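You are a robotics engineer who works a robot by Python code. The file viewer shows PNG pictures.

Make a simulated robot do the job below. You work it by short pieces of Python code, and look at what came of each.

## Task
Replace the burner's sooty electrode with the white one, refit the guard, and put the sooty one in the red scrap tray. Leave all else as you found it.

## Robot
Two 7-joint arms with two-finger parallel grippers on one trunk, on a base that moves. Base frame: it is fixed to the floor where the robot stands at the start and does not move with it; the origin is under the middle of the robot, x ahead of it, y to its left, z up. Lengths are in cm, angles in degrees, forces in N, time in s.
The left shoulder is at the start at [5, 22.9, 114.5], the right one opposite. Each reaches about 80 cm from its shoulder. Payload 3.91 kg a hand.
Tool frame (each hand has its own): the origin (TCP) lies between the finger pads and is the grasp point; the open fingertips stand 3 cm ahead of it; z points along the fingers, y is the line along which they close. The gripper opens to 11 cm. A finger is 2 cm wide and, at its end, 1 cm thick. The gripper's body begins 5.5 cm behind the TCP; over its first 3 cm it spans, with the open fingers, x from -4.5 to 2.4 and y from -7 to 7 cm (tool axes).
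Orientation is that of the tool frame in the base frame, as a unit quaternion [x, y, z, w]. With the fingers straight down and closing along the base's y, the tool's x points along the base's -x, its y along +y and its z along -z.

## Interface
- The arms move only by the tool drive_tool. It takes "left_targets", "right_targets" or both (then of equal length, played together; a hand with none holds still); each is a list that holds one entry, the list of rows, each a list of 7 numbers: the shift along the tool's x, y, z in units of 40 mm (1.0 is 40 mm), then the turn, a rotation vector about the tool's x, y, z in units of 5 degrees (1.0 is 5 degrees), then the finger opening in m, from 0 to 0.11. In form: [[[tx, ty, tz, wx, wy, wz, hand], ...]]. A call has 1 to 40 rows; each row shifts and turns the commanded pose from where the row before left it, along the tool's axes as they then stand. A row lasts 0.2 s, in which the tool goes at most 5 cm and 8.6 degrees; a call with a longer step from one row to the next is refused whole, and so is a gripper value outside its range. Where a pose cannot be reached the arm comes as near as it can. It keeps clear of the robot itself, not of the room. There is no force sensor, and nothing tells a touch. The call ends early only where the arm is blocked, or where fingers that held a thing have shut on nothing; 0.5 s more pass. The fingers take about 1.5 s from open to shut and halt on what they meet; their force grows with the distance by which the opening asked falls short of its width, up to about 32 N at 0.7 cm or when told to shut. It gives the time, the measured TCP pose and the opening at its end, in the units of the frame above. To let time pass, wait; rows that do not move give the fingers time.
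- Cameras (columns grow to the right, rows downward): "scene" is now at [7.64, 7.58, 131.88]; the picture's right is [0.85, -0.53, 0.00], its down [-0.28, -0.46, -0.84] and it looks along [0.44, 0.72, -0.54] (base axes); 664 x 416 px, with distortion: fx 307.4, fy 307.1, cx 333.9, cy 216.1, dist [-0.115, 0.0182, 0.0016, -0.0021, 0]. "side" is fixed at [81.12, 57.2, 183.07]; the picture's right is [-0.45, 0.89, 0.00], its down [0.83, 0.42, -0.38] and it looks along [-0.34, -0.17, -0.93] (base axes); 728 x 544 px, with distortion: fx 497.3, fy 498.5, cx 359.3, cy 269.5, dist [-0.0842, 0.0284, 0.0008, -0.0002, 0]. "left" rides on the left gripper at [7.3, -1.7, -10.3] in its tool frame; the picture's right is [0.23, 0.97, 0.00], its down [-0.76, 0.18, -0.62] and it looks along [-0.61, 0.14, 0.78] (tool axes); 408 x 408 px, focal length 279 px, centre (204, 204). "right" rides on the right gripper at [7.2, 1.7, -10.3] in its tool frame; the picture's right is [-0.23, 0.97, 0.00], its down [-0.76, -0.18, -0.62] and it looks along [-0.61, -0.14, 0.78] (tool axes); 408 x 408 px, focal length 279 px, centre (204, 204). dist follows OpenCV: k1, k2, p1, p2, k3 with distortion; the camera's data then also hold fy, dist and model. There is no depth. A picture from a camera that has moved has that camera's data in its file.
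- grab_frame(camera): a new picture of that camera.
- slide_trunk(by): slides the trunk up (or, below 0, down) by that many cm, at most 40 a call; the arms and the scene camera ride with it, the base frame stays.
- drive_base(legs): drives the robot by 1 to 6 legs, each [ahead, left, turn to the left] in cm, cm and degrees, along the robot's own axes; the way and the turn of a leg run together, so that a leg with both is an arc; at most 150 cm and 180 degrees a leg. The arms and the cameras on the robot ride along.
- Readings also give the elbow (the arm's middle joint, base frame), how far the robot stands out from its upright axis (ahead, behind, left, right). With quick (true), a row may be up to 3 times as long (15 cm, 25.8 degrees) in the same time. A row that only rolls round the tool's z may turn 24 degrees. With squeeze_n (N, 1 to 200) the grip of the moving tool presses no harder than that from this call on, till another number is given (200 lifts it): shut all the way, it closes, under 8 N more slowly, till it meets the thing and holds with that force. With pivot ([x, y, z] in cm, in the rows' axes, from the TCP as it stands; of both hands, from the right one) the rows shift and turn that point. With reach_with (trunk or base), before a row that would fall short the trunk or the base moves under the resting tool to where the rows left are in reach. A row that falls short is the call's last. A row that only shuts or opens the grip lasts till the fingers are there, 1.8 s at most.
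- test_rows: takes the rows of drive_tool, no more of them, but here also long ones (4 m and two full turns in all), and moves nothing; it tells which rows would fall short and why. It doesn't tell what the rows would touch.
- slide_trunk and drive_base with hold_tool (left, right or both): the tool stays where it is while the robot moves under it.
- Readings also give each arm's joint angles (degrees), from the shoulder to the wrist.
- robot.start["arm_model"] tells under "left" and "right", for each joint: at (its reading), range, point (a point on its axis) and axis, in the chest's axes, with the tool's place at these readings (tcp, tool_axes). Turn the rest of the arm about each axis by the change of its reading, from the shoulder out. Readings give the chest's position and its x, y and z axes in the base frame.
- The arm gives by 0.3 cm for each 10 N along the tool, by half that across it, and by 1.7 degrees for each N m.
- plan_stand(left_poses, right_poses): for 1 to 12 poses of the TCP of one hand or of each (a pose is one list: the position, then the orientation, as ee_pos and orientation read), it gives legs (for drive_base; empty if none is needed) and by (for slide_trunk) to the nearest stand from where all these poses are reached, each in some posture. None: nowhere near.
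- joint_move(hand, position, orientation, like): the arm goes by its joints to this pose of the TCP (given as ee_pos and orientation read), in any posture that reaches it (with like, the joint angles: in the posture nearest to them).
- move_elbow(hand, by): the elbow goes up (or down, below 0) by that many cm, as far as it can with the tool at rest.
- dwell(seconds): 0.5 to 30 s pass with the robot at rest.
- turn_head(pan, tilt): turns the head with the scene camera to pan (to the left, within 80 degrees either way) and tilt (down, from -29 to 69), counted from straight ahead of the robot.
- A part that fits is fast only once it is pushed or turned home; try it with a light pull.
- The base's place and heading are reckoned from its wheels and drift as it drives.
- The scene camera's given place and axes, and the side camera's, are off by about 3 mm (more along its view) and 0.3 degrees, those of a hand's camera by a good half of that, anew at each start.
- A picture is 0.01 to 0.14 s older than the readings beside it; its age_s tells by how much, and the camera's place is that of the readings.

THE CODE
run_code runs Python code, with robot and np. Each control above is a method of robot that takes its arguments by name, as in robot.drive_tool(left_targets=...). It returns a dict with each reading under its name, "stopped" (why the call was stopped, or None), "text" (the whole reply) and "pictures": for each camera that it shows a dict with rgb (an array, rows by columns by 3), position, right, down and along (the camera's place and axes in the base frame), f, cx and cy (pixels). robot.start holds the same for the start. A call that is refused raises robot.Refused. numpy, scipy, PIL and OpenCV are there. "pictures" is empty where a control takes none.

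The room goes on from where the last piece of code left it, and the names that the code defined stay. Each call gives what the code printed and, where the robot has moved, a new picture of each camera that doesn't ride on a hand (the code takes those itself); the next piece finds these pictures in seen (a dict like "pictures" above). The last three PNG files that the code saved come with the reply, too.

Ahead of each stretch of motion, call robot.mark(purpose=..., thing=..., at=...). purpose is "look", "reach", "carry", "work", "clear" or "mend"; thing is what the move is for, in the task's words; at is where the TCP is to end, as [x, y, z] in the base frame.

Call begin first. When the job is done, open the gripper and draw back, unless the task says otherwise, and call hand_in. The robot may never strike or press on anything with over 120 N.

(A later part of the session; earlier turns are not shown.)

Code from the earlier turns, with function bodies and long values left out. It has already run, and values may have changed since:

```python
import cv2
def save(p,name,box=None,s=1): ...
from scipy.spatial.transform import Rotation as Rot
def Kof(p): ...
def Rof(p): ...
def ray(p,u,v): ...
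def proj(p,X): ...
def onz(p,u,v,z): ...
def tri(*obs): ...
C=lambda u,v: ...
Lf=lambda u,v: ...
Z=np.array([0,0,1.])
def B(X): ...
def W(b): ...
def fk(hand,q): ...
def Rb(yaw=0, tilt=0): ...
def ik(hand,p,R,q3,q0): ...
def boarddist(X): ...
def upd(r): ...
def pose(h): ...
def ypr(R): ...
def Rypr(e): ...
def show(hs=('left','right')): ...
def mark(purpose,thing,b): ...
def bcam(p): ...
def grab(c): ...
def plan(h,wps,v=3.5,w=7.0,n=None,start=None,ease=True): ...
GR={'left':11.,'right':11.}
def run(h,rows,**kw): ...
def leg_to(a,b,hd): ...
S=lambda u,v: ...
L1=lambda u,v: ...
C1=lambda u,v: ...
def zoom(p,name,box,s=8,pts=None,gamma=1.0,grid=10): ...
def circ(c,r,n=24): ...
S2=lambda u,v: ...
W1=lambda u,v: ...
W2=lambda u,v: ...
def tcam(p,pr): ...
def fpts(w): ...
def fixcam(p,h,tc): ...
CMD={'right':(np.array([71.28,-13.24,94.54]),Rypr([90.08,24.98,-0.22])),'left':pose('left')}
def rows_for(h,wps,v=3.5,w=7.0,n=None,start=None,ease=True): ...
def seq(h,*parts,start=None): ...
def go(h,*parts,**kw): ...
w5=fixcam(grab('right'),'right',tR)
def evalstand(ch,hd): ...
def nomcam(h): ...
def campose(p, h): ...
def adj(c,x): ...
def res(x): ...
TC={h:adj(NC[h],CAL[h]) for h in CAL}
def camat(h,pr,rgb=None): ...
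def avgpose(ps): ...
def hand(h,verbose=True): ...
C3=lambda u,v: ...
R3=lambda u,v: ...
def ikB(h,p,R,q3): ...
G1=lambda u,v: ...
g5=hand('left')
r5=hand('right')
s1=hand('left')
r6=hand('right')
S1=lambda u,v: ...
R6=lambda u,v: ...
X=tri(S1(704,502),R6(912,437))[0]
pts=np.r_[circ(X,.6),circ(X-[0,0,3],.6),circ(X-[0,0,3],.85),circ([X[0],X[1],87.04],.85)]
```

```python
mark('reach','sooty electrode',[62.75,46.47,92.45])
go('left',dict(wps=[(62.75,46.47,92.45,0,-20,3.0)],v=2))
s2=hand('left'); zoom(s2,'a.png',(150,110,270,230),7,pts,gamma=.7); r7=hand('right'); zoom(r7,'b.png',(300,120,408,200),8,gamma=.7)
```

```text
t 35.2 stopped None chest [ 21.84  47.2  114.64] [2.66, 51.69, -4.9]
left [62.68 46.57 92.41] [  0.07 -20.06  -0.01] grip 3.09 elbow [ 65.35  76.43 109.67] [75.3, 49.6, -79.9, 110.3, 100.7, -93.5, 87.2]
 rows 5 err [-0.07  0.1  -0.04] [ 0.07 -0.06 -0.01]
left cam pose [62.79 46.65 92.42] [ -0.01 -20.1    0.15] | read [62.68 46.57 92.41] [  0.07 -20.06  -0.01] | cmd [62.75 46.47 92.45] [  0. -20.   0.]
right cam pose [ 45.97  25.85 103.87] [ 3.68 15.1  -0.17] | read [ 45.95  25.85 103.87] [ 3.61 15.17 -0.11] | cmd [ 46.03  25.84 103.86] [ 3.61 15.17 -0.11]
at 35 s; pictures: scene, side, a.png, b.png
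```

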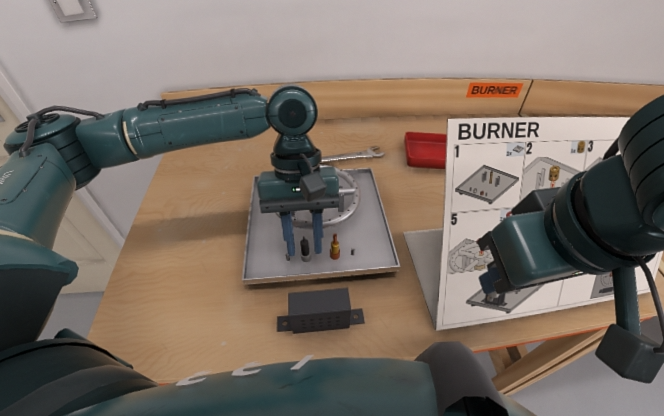

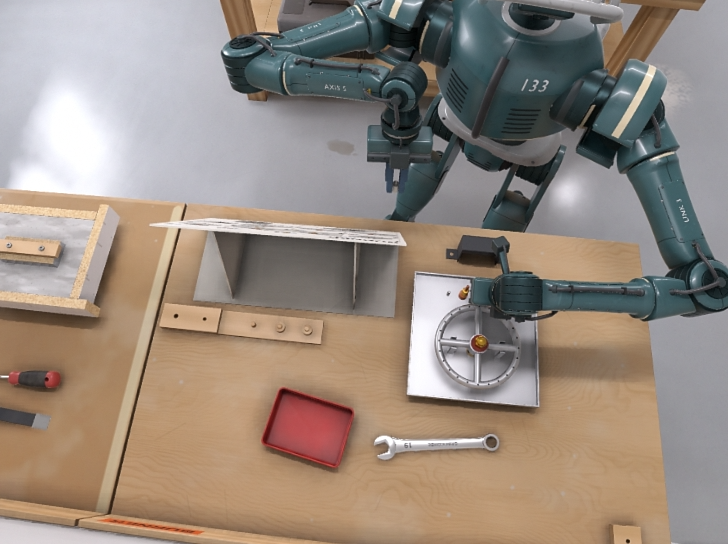

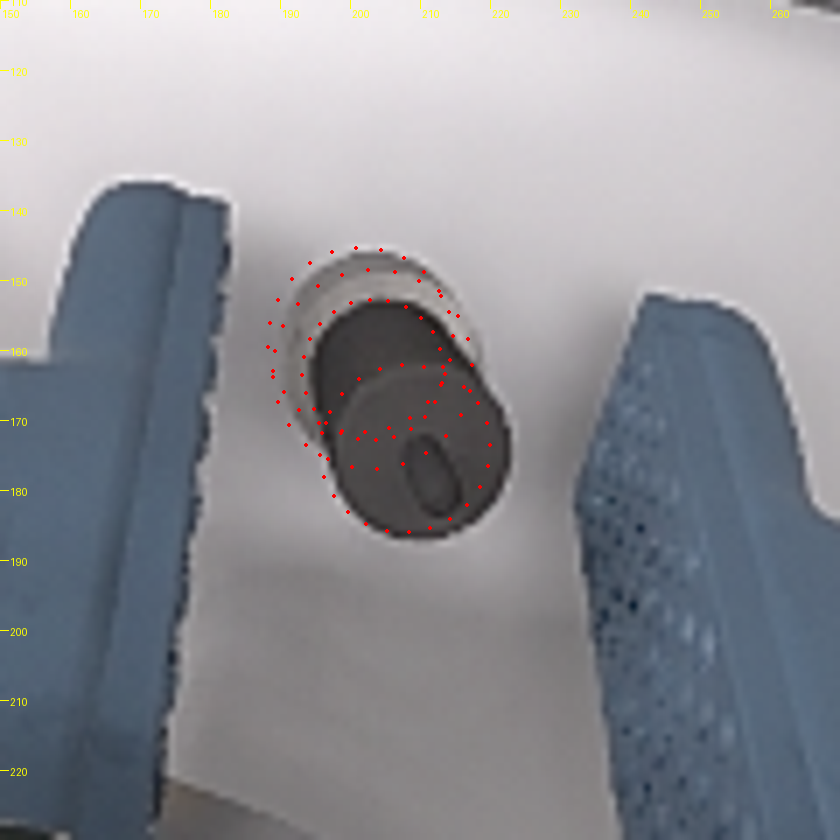

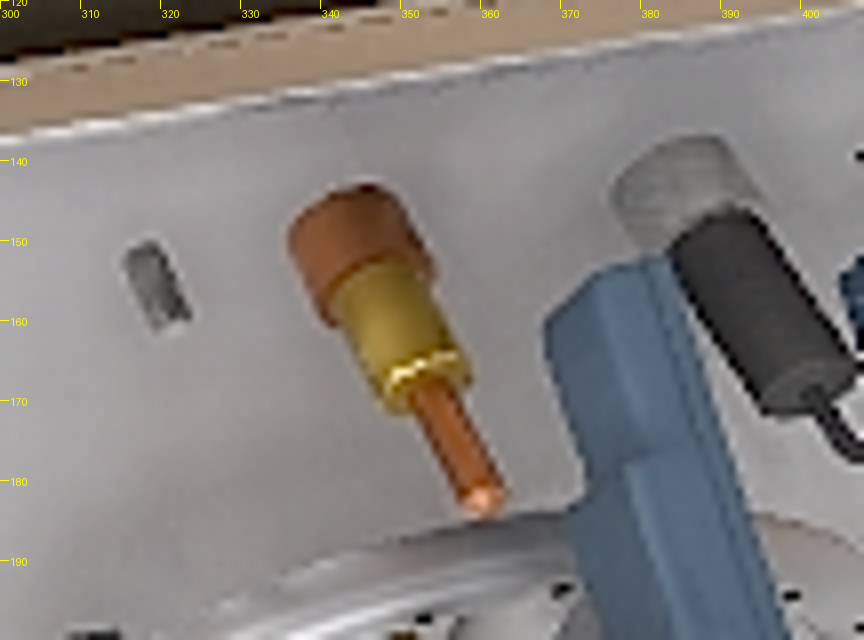

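```python
go('left',0.0)
s3=hand('left'); pS=s3['pose']
mark('work','sooty electrode',[62.75,46.47,94.8])
go('left',dict(wps=[(62.75,46.47,94.8,0,-20,0)],n=7))
s4=hand('left'); zoom(s3,'a.png',(130,90,290,230),5,gamma=.7); zoom(s4,'b.png',(130,90,290,230),5,gamma=.7); r8=hand('right'); zoom(r8,'c.png',(300,120,408,200),8,gamma=.7)
```

```text
t 36.0 stopped None chest [ 21.84  47.19 114.64] [2.66, 51.69, -4.9]
left [62.68 46.52 92.41] [  0.07 -20.06  -0.01] grip 1.13 elbow [ 65.35  76.43 109.67] [75.3, 49.5, -79.9, 110.3, 100.7, -93.5, 87.2]
 rows 1 err [-0.07  0.05 -0.04] [ 0.07 -0.06 -0.01]
left cam pose [62.78 46.61 92.42] [ -0.02 -20.09   0.15] | read [62.68 46.52 92.41] [  0.07 -20.06  -0.01] | cmd [62.75 46.47 92.45] [  0. -20.   0.]
t 37.7 stopped None chest [ 21.84  47.19 114.64] [2.67, 51.69, -4.9]
left [62.62 46.38 94.81] [  0.07 -20.06  -0.01] grip 1.13 elbow [ 65.14  76.23 110.32] [77.5, 49.5, -78.1, 110.7, 103.4, -96.0, 88.5]
 rows 7 err [-0.13 -0.09  0.01] [ 0.07 -0.06 -0.01]
left cam pose [62.68 46.49 94.8 ] [  0.06 -20.01   0.06] | read [62.62 46.38 94.81] [  0.07 -20.06  -0.01] | cmd [62.75 46.47 94.8 ] [  0. -20.   0.]
right cam pose [ 45.97  25.84 103.87] [ 3.68 15.1  -0.17] | read [ 45.95  25.85 103.87] [ 3.61 15.17 -0.11] | cmd [ 46.03  25.84 103.86] [ 3.61 15.17 -0.11]
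at 38 s; pictures: scene, side, a.png, b.png, c.png
```

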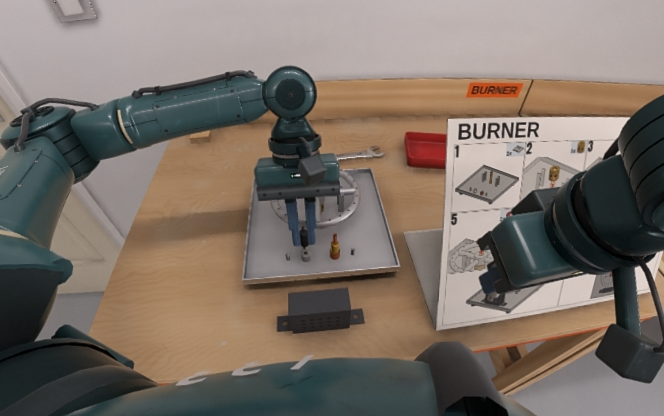

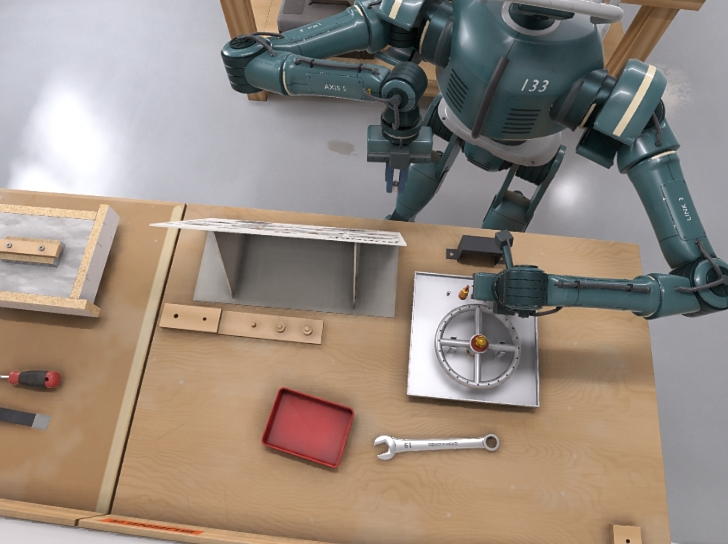

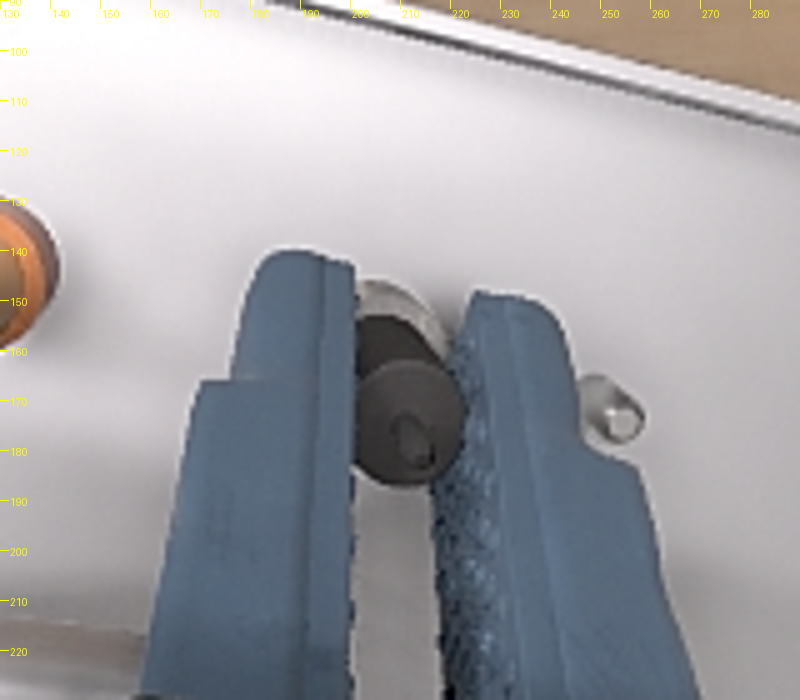

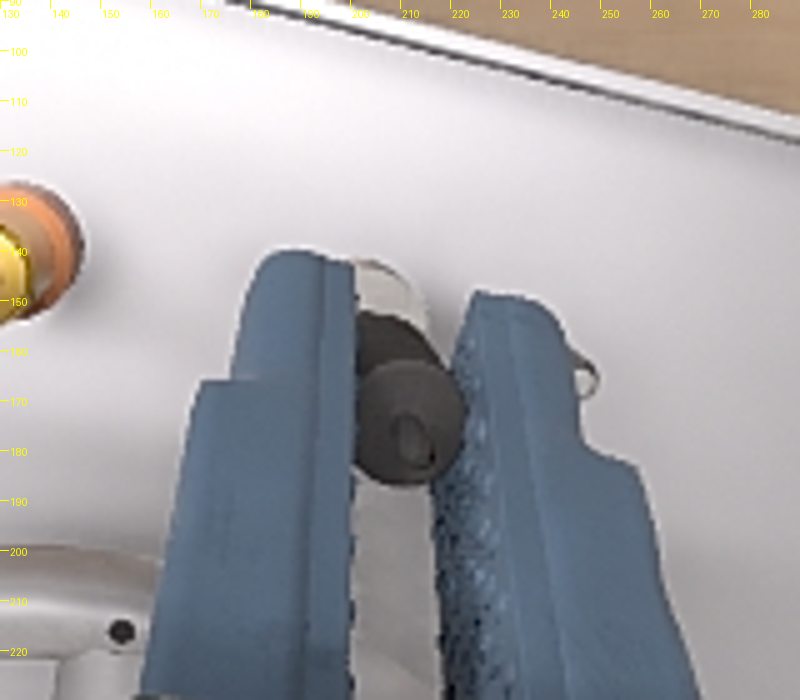

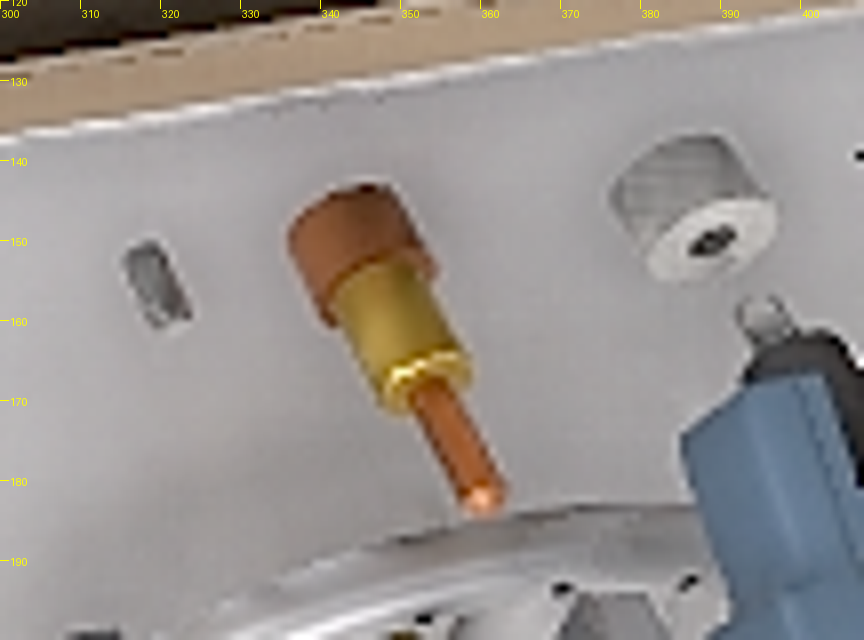

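```python
SOCK=np.array([62.07,46.47,88.5])
SB=pS[1].T@(np.array([62.07,46.55,88.5])-pS[0]); SA=pS[1].T@Z; print(SB,SA)
EB=np.array([0.87,0,3.98]); EA=Rb(0,25).T@Z
tcp_in=SOCK-Rb(0,25)@EB; print(tcp_in)
park=(67.5,60.5,96,-75,25,0)
c=camat('left',(np.array(park[:3]),Rb(park[3],park[4]))); print(c['position'],proj(c,[SOCK,SOCK+[0,0,3],[62.08,49.54,88.4],[62,38.6,88.4]]))
rl,sl=seq('left',dict(wps=[(63,48.5,97.2,-8,-15,0),(65.5,57,98,-42,5,0),park],v=3.5,w=7.5))
N=len(rl)
wr=[(50,36,102,2,19,0),(57.5,45.3,99,0,24,0),(tcp_in[0],tcp_in[1],tcp_in[2]+3.0,0,25,0)]
rr,sr=seq('right',dict(wps=wr,v=3.0)); print(N,len(rr))
M=max(N,len(rr)+4)
rr=[[0.]*7]*(M-len(rr))+rr; rl=rl+[[0.]*7]*(M-N)
print(robot.test_rows(left_targets=[rl],right_targets=[rr])['text'])
def play(h,rows):
    p,R=CMD[h]; out=[]
    for r in rows: p=p+R@np.array(r[:3])*4; R=R@Rot.from_rotvec(np.radians(np.array(r[3:6])*5)).as_matrix(); out.append((p,R))
    return out
def hull(h,p,R):
    P_=[[x,y,z] for x in(-4.5,-1,2.4) for y in(-7,-3.5,0,3.5,7) for z in(-5.5,-8,-10.5)]+[[x,y,3] for x in(-1,1) for y in(-2,2)]+[[x,y,z] for x in(5.5,9.5) for y in(-4,4) for z in(-9,-13)]+[[x,y,-19] for x in(-4,4) for y in(-4,4)]
    return np.array(P_)@R.T+p
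from scipy.spatial.distance import cdist
for a,b in zip(play('left',rl),play('right',rr)): print(a[0],b[0],cdist(hull('left',*a),hull('right',*b)).min().round(1),boarddist(hull('right',*b)).min().round(1),'soot tip',a[0]+a[1]@(SB-1.2*SA))
print(max(np.linalg.norm(r[3:6])*5 for r in rl))
```

```text
[-0.72 -0.02  3.9 ] [ 0.34  0.   -0.94]
[61.18 46.47 92.47]
[ 62.66  70.82 102.39] [[ 94.61 165.61]
 [ 85.27 193.69]
 [ 99.86 147.22]
 [ 85.29 197.14]]
15 13
every row is in reach
[62.8  46.95 95.5 ] [ 46.03  25.84 103.86] 13.4 8.4 soot tip [62.24 46.95 90.38]
[62.92 47.95 96.86] [ 46.03  25.84 103.86] 14.0 8.4 soot tip [62.59 47.97 91.71]
[63.17 49.43 97.38] [ 46.03  25.84 103.86] 15.6 8.4 soot tip [63.15 49.42 92.22]
[63.54 51.03 97.61] [ 46.03  25.84 103.86] 17.0 8.4 soot tip [63.81 50.92 92.46]
[63.98 52.66 97.78] [ 46.25  26.69 103.75] 17.3 8.1 soot tip [64.52 52.41 92.66]
[64.47 54.23 97.9 ] [ 46.76  28.45 103.49] 17.0 7.6 soot tip [65.24 53.78 92.82]
[64.95 55.63 97.97] [ 47.62  30.89 103.07] 16.0 6.7 soot tip [65.92 54.94 92.95]
[65.39 56.76 98.  ] [ 48.62  33.23 102.62] 14.9 6.5 soot tip [66.51 55.78 93.06]
[65.78 57.62 97.96] [ 49.71  35.46 102.13] 13.5 7.2 soot tip [67.   56.32 93.12]
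[66.14 58.41 97.78] [ 50.95  37.68 101.62] 11.7 7.3 soot tip [67.4  56.77 93.06]
[66.5  59.13 97.48] [ 52.42  40.01 101.12] 9.8 7.5 soot tip [67.74 57.13 92.89]
[66.84 59.73 97.07] [ 54.05  42.22 100.56] 7.9 8.4 soot tip [68.   57.38 92.63]
[67.17 60.2  96.58] [55.76 44.06 99.88] 6.5 9.5 soot tip [68.19 57.49 92.3 ]
[67.4  60.43 96.19] [57.48 45.29 99.01] 5.5 10.5 soot tip [68.27 57.48 92.05]
[67.5 60.5 96. ] [59.25 46.04 97.55] 4.2 11.2 soot tip [68.3  57.45 91.92]
[67.5 60.5 96. ] [60.55 46.38 96.16] 3.8 11.6 soot tip [68.3  57.45 91.92]
[67.5 60.5 96. ] [61.18 46.47 95.47] 4.0 11.7 soot tip [68.3  57.45 91.92]
6.697587771177008
at 38 s; pictures: scene, side
```

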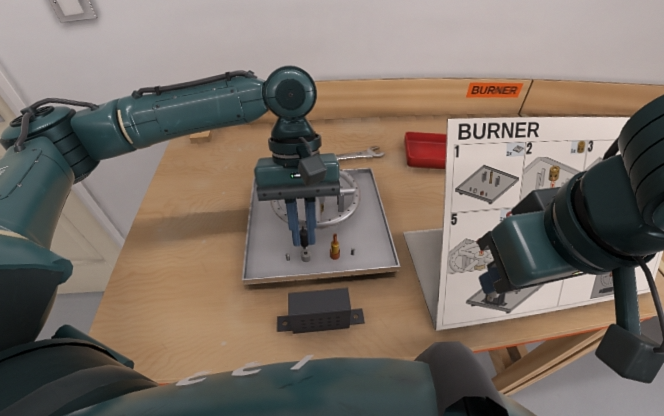

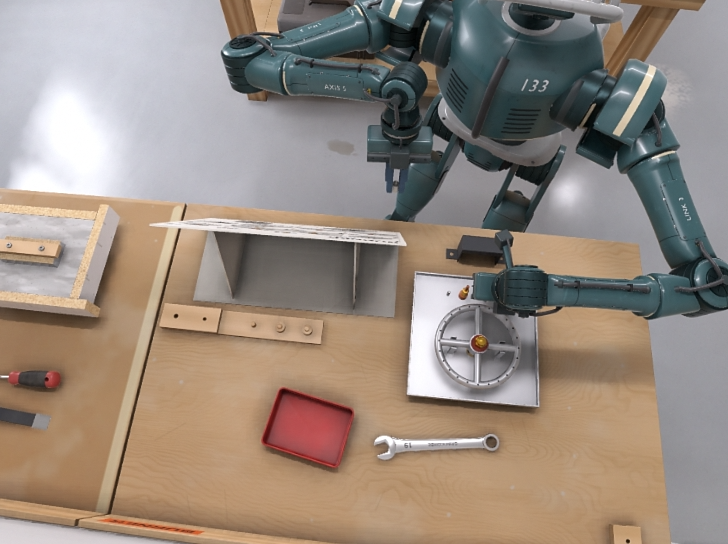

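```python
park=(67.5,61.5,96,-75,25,0)
rl,sl=seq('left',dict(wps=[(63,48.5,97.4,-8,-15,0),(65.5,57.5,98,-42,5,0),park],v=3.5,w=7.5))
rr,sr=seq('right',dict(wps=wr,v=3.0))
M=max(len(rl),len(rr)+4); rr=[[0.]*7]*(M-len(rr))+rr; rl=rl+[[0.]*7]*(M-len(rl))
mark('carry','white electrode',wr[-1][:3])
r=upd(robot.drive_tool(left_targets=[rl],right_targets=[rr])); show()
if not r['stopped']: CMD['left']=sl[:2]; CMD['right']=sr[:2]
i1=hand('right'); j1=hand('left'); save(j1,'a.png',None,2); zoom(i1,'b.png',(150,70,250,170),10); u,v=proj(j1,[SOCK])[0].astype(int); JB=(u-30,v-20,u+30,v+50); zoom(j1,'c.png',JB,14)
```

```text
t 42.1 stopped None chest [ 21.71  47.39 114.69] [2.66, 51.69, -4.9]
left [67.54 61.48 96.  ] [-75.08  25.01   0.16] grip 1.13 elbow [ 48.74  94.17 115.61] [73.3, 97.2, -77.8, 130.6, 95.7, -61.2, -17.1]
right [61.35 46.53 95.63] [-0.19 25.15 -0.07] grip 1.16 elbow [ 46.12  17.64 113.44] [87.4, -9.2, -91.6, 97.8, 62.4, -85.4, 81.8]
right cam pose [61.33 46.5  95.67] [-0.02 25.15 -0.11] | read [61.35 46.53 95.63] [-0.19 25.15 -0.07] | cmd [61.18 46.47 95.47] [ 0. 25.  0.]
left cam pose [67.59 61.46 95.94] [-75.18  24.99   0.23] | read [67.54 61.48 96.  ] [-75.08  25.01   0.16] | cmd [67.5 61.5 96. ] [-75.  25.   0.]
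at 42 s; pictures: scene, side, a.png, b.png, c.png
```

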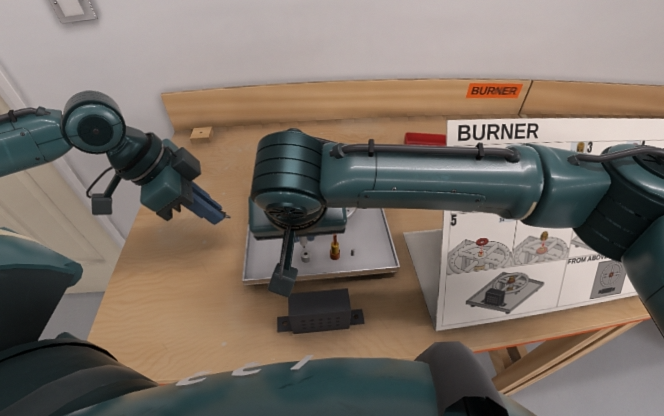

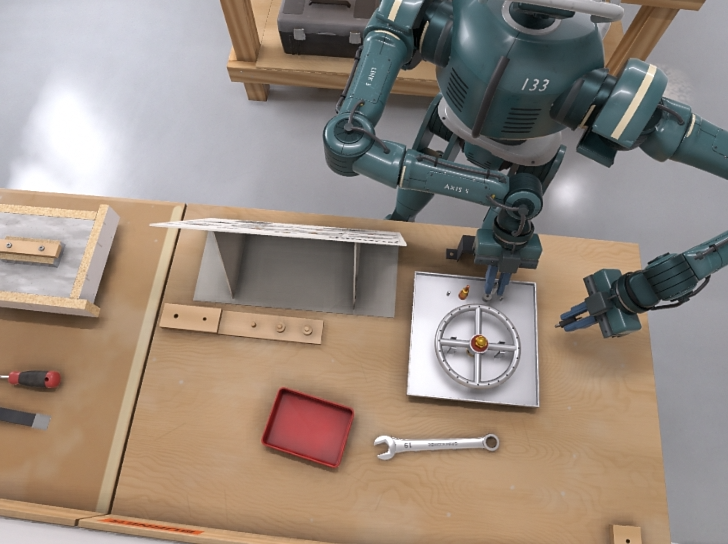

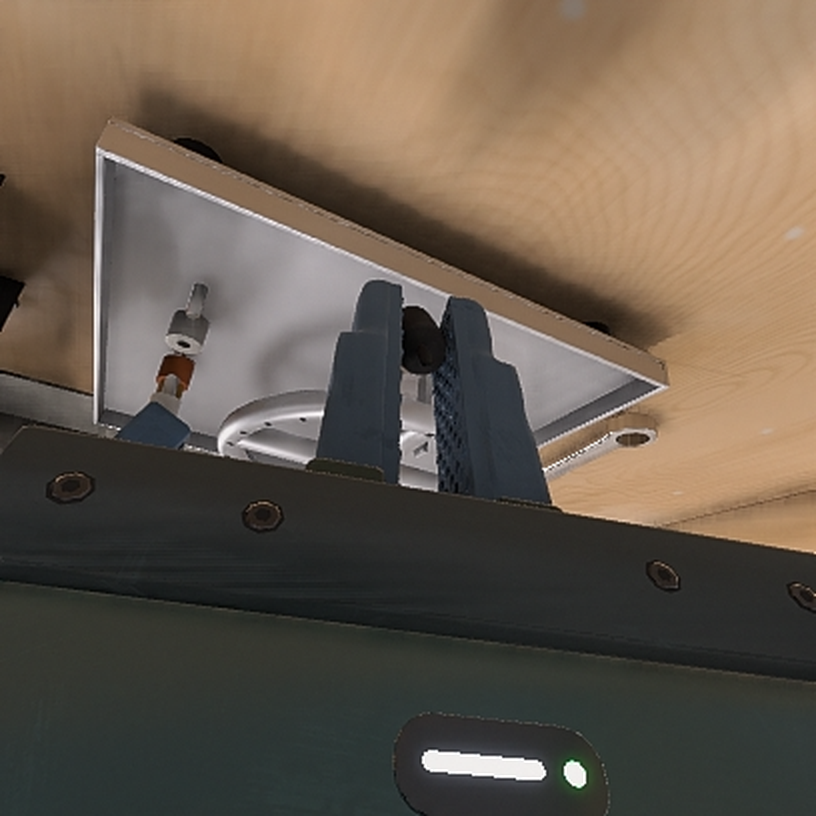

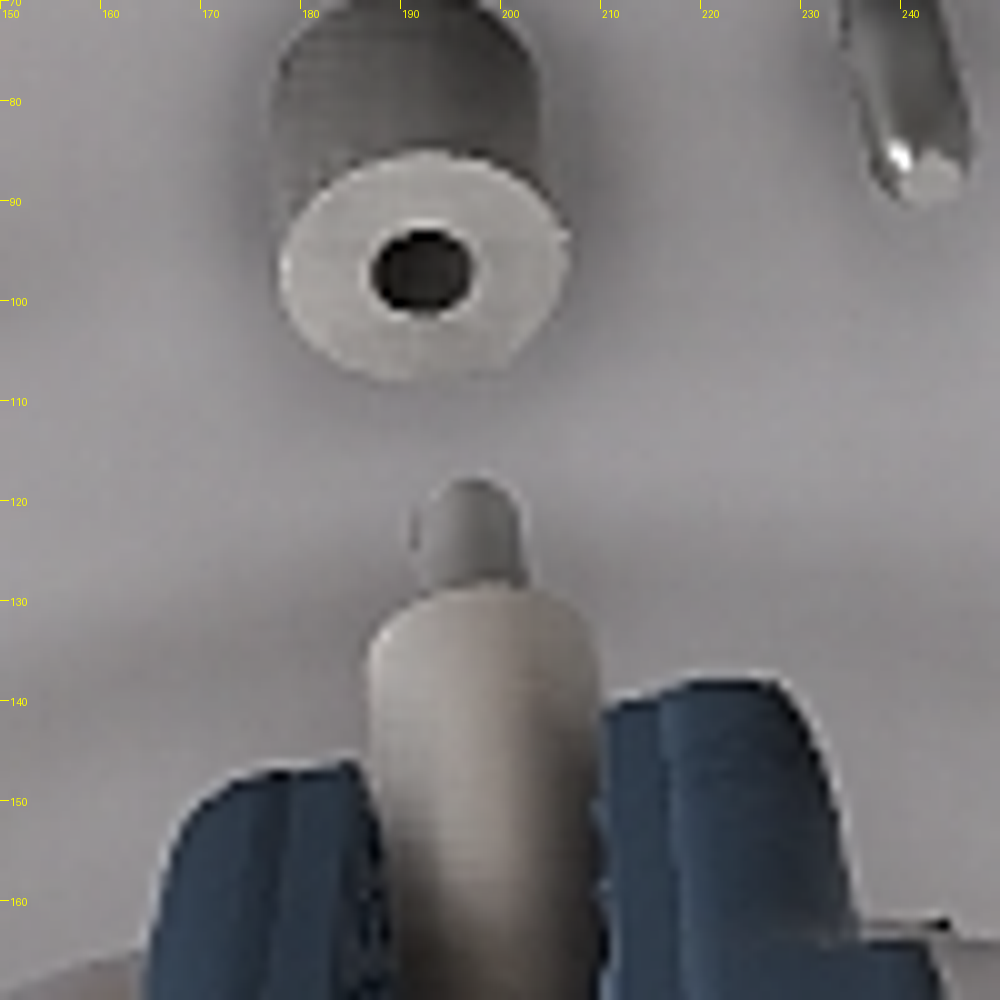

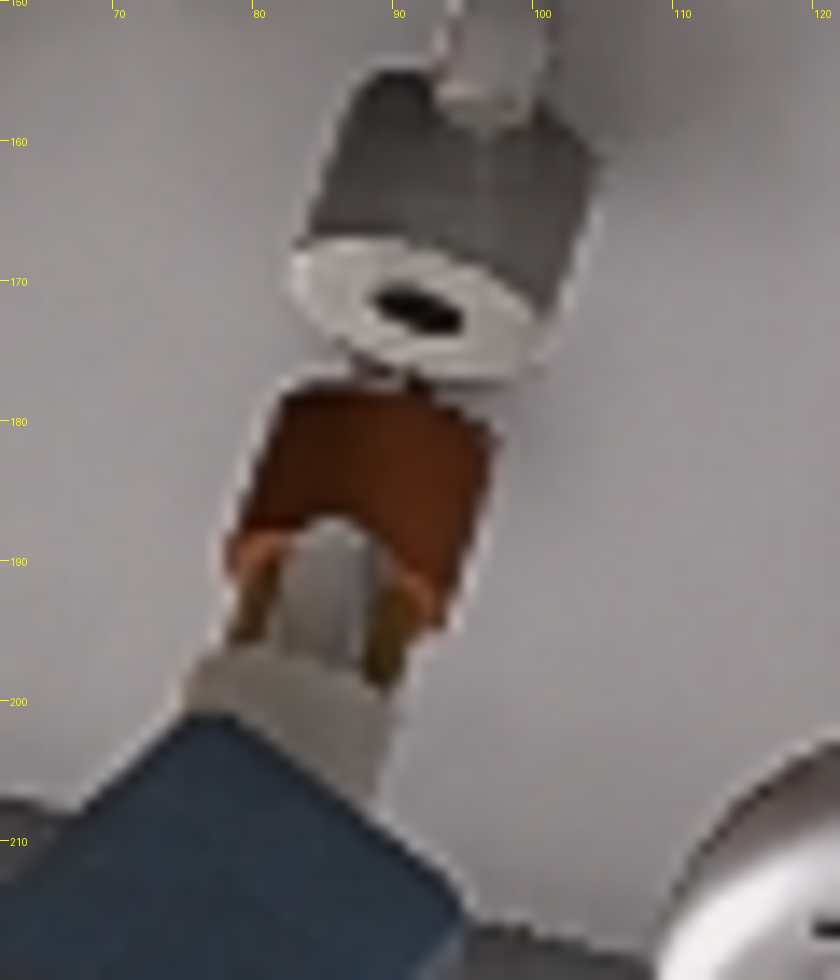

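```python
def blob(p,u,v,r=8,dark=True):
    g=np.asarray(p['rgb']).astype(float).mean(2); u0,v0=int(u)-r,int(v)-r; a=cv2.resize(g[v0:v0+2*r+1,u0:u0+2*r+1],None,fx=8,fy=8,interpolation=cv2.INTER_CUBIC)
    c=a[int((v-v0)*8),int((u-u0)*8)]; t=(c+np.percentile(a,80))/2
    n,lab=cv2.connectedComponents((a<t).astype(np.uint8)); m=lab==lab[int((v-v0)*8),int((u-u0)*8)]
    yy,xx=np.nonzero(m); return u0+(xx.mean()+.5)/8,v0+(yy.mean()+.5)/8
hi,hj=blob(i1,192.2,97.2),blob(j1,91.8,172.2,5); print(hi,hj)
H,e=tri((i1,*hi),(j1,*hj)); print('hole',H,e)
def pin(p,X,uv):  # shift camera so that X projects to uv
    o,r=ray(p,*uv); d=X-o; q=dict(p); q['position']=p['position']+(d-r*(d@r)); return q
i1p,j1p=pin(i1,H,hi),pin(j1,H,hj)
T_,e=tri((i1p,196.4,120.4),(j1p,86.3,187.8)); print('tip',T_,e,T_-H)
def elmodel(T,L=1.2): T=np.array(T); return np.r_[circ(T,.18,12),circ(T+[0,0,.15],.29,16),circ(T+[0,0,L],.29,16),circ(T+[0,0,L],.6),circ(T+[0,0,L+3],.6)]
m=np.r_[elmodel(T_),circ(H,.31,16),circ(H,.87)]
zoom(i1p,'a.png',(165,80,230,200),9,m); zoom(j1p,'b.png',(70,160,110,215),18,m)
w5t=dict(i1p); w5t['rgb']=w5['rgb']; zoom(w5t,'c.png',(175,110,220,145),20,elmodel(T_))
print('EB from stereo',i1['pose'][1].T@(T_+[0,0,1.2]-i1['pose'][0]))
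```

```text
(np.float64(192.29019602207404), np.float64(97.26266095654174)) (np.float64(91.93505965292842), np.float64(172.22058026030368))
hole [62.12 46.44 88.7 ] [0.06 0.06]
tip [62.11 46.54 90.52] [0.03 0.03] [-0.02  0.1   1.82]
EB from stereo [0.98 0.03 3.88]
at 42 s; pictures: a.png, b.png, c.png
```

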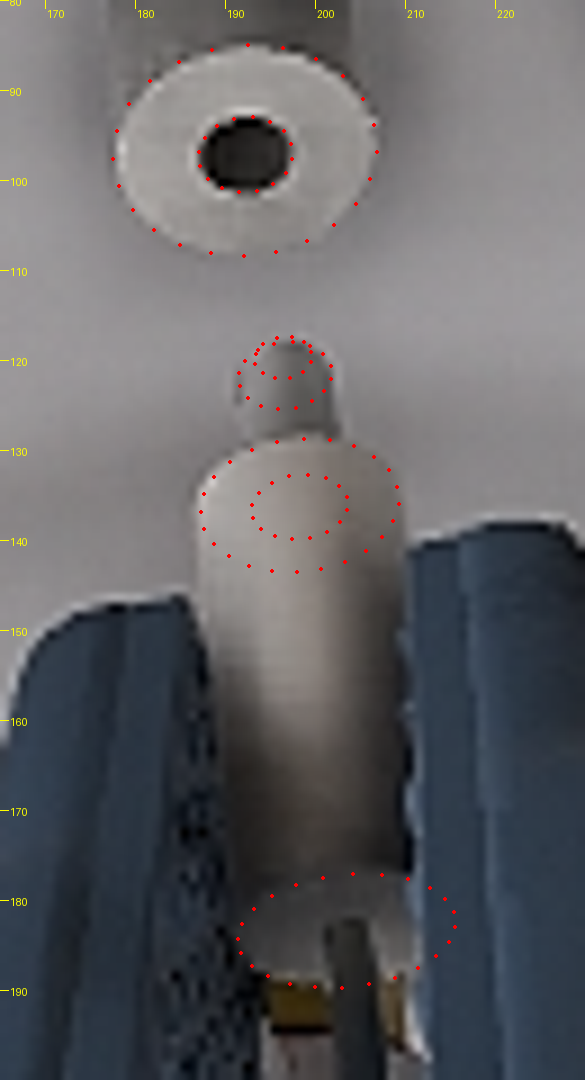

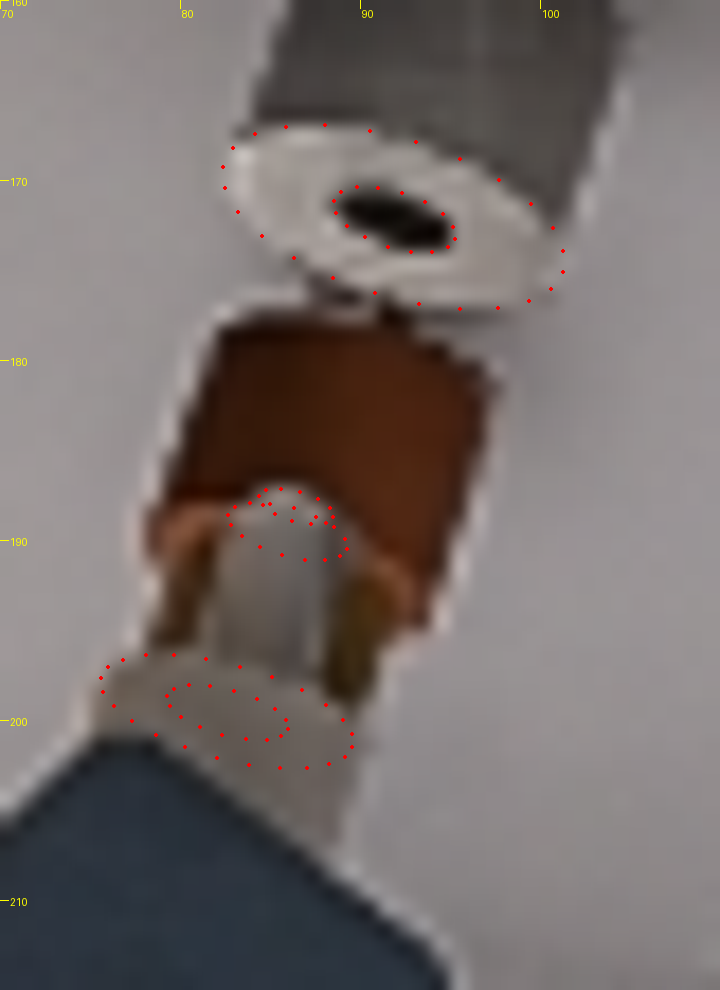

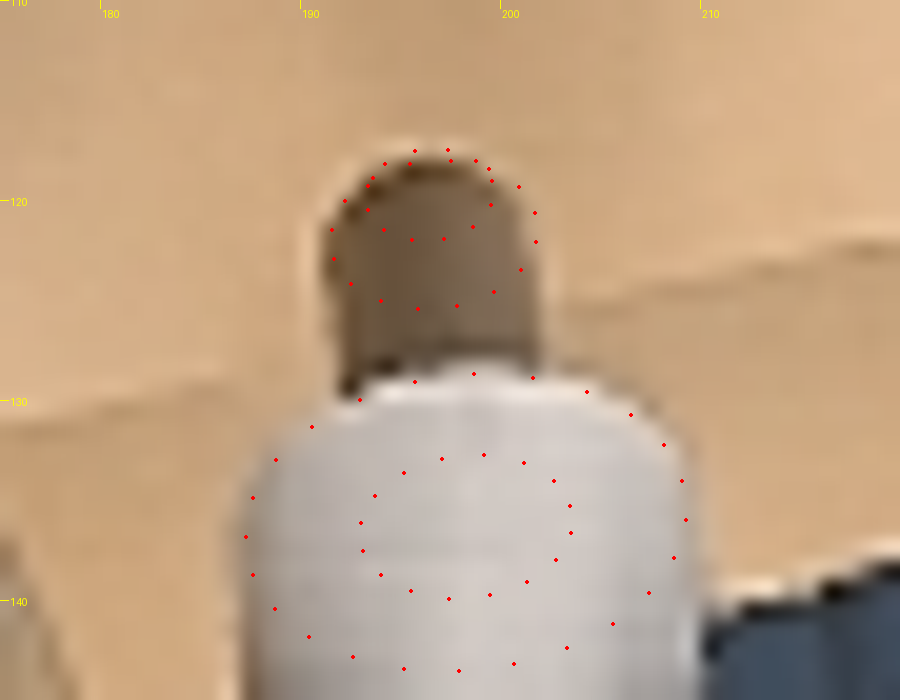

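```python
TIP=i1p['pose'][1].T@(T_+[0,-0.01,0]-(i1p['position']-i1p['pose'][1]@TC['right']['position'])); print(TIP)
def rel_go(h,d,n=None,v=1.0,g=None,**kw):
    p=CMD[h][0]+np.array(d); e=ypr(CMD[h][1]); return go(h,dict(wps=[(*p,e[0],e[1],GR[h] if g is None else g,e[2])],n=n,v=v),**kw)
mark('carry','white electrode',CMD['right'][0]+[0,-0.09,-3.0])
rel_go('right',[0,-0.09,-1.3],n=3)
i2=hand('right'); j2=hand('left'); j2p=dict(j1p); j2p['rgb']=j2['rgb']
hi2=blob(i2,194.5,113,7); print(hi2,blob(j2,91.8,172.2,5))
zoom(i2,'a.png',(170,90,225,145),16); zoom(j2p,'b.png',(70,155,110,200),20)
```

```text
[1.43 0.   4.95]
t 43.0 stopped None chest [ 21.71  47.39 114.69] [2.66, 51.69, -4.9]
right [61.24 46.45 94.2 ] [-0.07 25.25 -0.12] grip 1.16 elbow [ 46.36  17.27 112.48] [86.1, -9.0, -93.0, 97.9, 60.9, -84.4, 82.3]
 rows 3 err [0.07 0.07 0.03] [-0.07  0.25 -0.12]
right cam pose [61.22 46.55 94.27] [ 0.14 25.14 -0.09] | read [61.24 46.45 94.2 ] [-0.07 25.25 -0.12] | cmd [61.18 46.38 94.17] [ 0. 25.  0.]
left cam pose [67.59 61.46 95.94] [-75.17  24.99   0.22] | read [67.55 61.48 96.  ] [-75.08  25.01   0.16] | cmd [67.5 61.5 96. ] [-75.  25.   0.]
(np.float64(195.98928928650813), np.float64(114.61237219382085)) (np.float64(91.96137198321091), np.float64(172.22553777544596))
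at 43 s; pictures: scene, side, a.png, b.png
```

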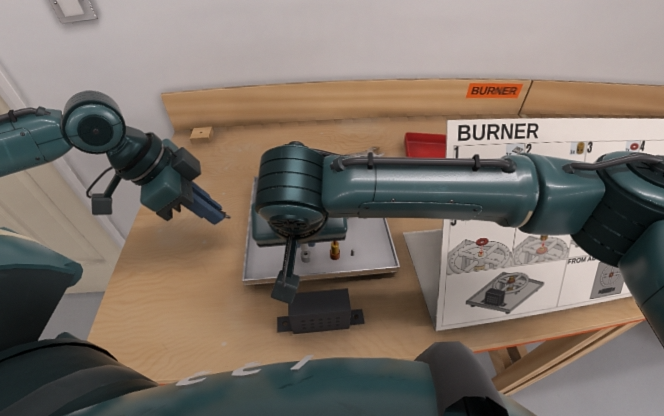

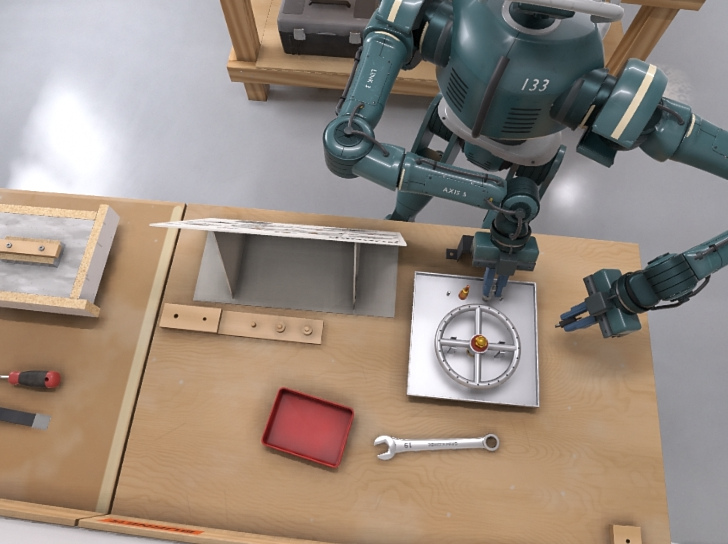

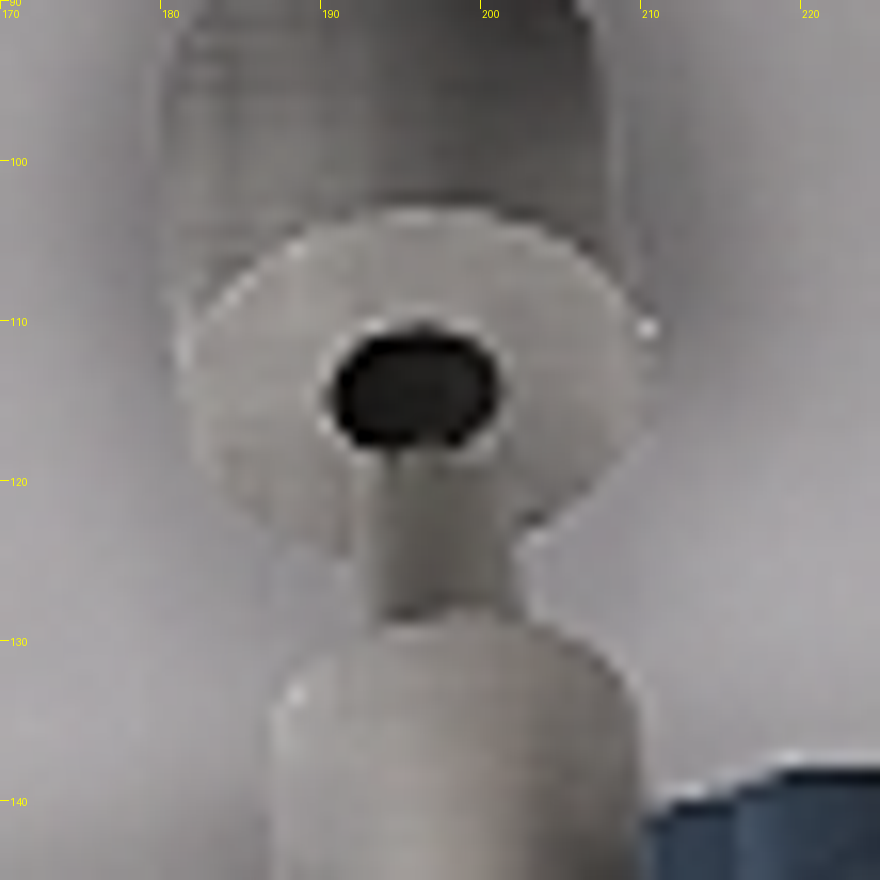

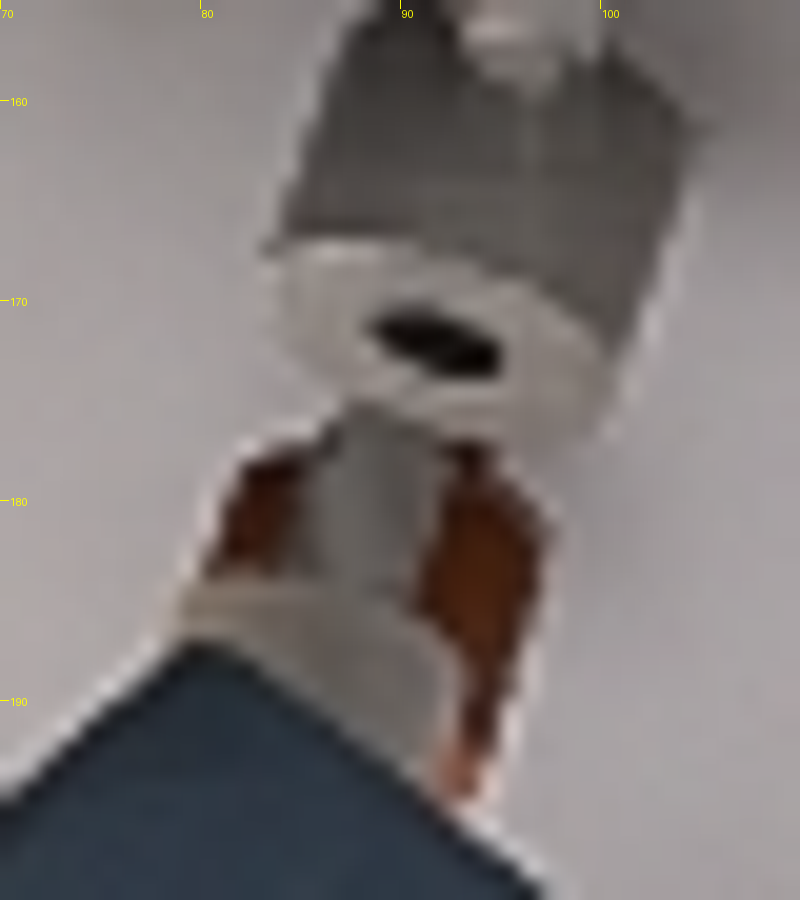

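```python
i2p=pin(i2,H,(196.0,114.7))
tipuv=proj(TC['right'],[TIP])[0]; print(tipuv)
T2,e=tri((i2p,*tipuv),(j2p,89.6,175.6)); print(T2-H,e)
zoom(j2p,'b.png',(70,160,110,200),22,np.r_[elmodel(T2),circ(H,.31,16)])
zoom(j2p,'c.png',(70,160,110,200),22,np.r_[elmodel([H[0],H[1],T2[2]]),circ(H,.31,16)])
print(tri((i2p,*proj(TC['right'],[TIP+1.2*EA])[0]),(j2p,86.0,187.0)))
```

```text
[196.31 119.82]
[-0.09  0.    0.44] [0.02 0.02]
(array([62.03, 46.44, 90.37]), array([0., 0.]))
at 43 s; pictures: b.png, c.png
```

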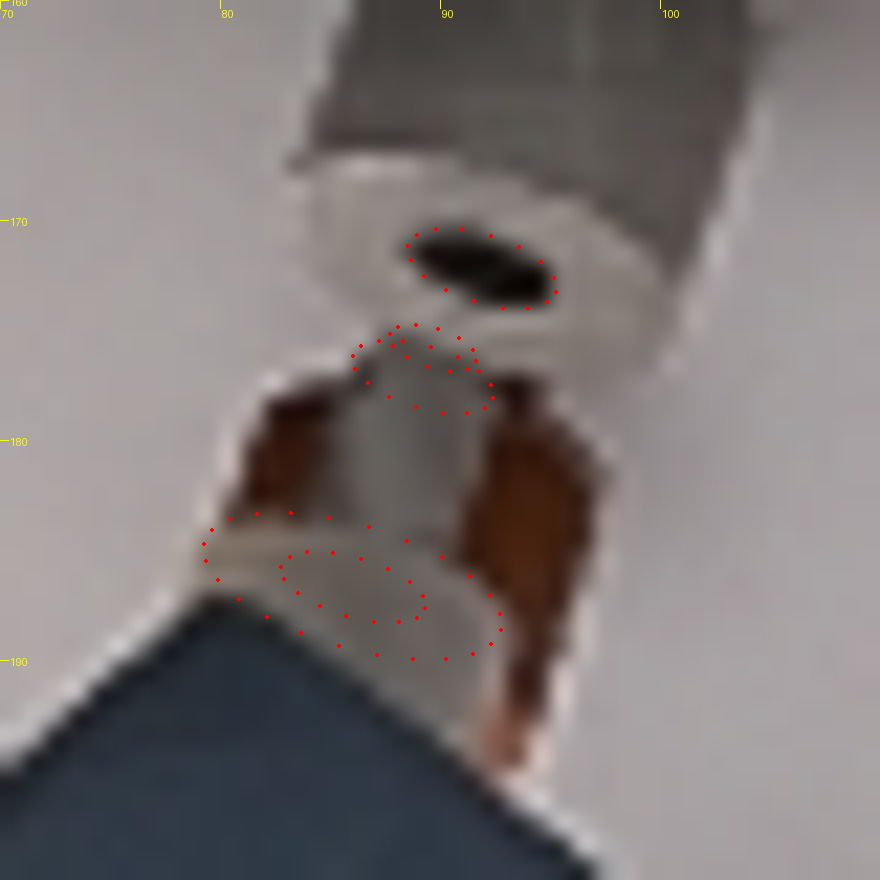

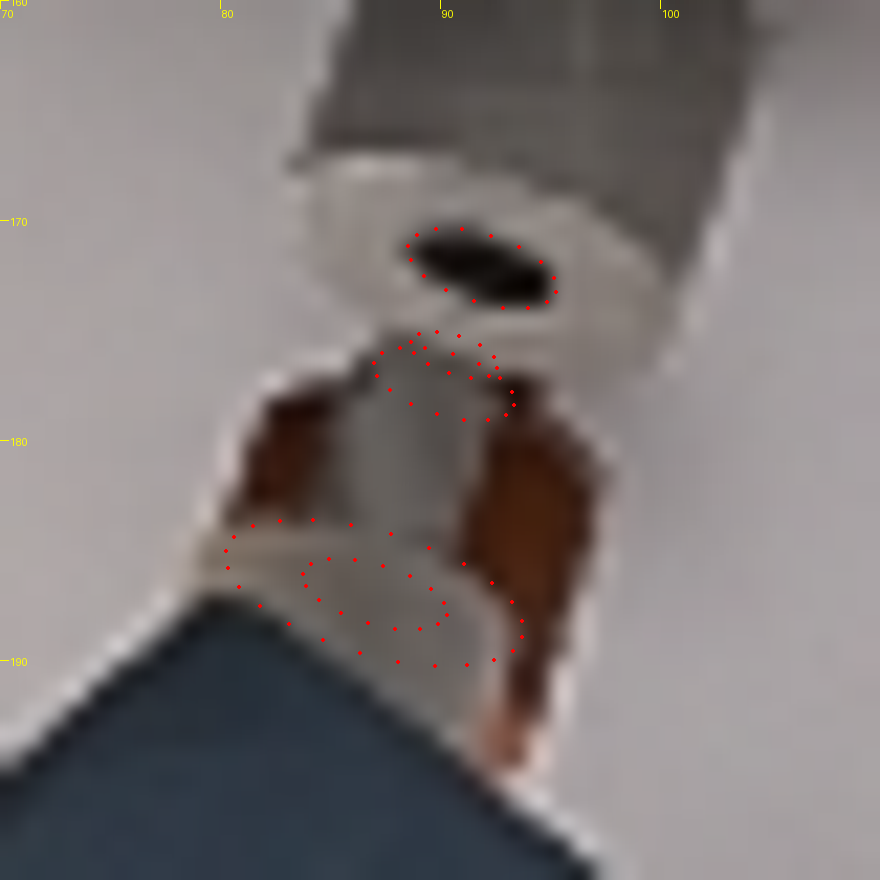

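```python
p=CMD['right'][0].copy()
mark('work','white electrode',p+[0.09,0,-1.9])
go('right',dict(wps=[(*(p+[0.09,0,-0.15]),0,25,0)],n=1),dict(wps=[(*(p+[0.09,0,-1.0]),0,25,0)],n=3,ease=False))
i3=hand('right'); j3=dict(j1p); j3['rgb']=grab('left')['rgb']
zoom(i3,'a.png',(165,95,230,215),8,elmodel(i3['pose'][0]+i3['pose'][1]@TIP)); zoom(j3,'b.png',(70,155,110,200),20,elmodel(H-[0,0,.55]))
```

```text
t 44.1 stopped None chest [ 21.68  47.39 114.69] [2.66, 51.69, -4.9]
right [61.28 46.53 93.32] [ 0.05 25.03 -0.11] grip 1.16 elbow [ 46.3   17.51 111.98] [85.1, -9.1, -94.0, 97.2, 60.1, -83.6, 82.1]
 rows 4 err [0.01 0.15 0.15] [ 0.05  0.03 -0.11]
right cam pose [61.3  46.37 93.49] [ 0.05 24.98 -0.21] | read [61.28 46.53 93.32] [ 0.05 25.03 -0.11] | cmd [61.27 46.38 93.17] [ 0. 25.  0.]
at 44 s; pictures: scene, side, a.png, b.png
```

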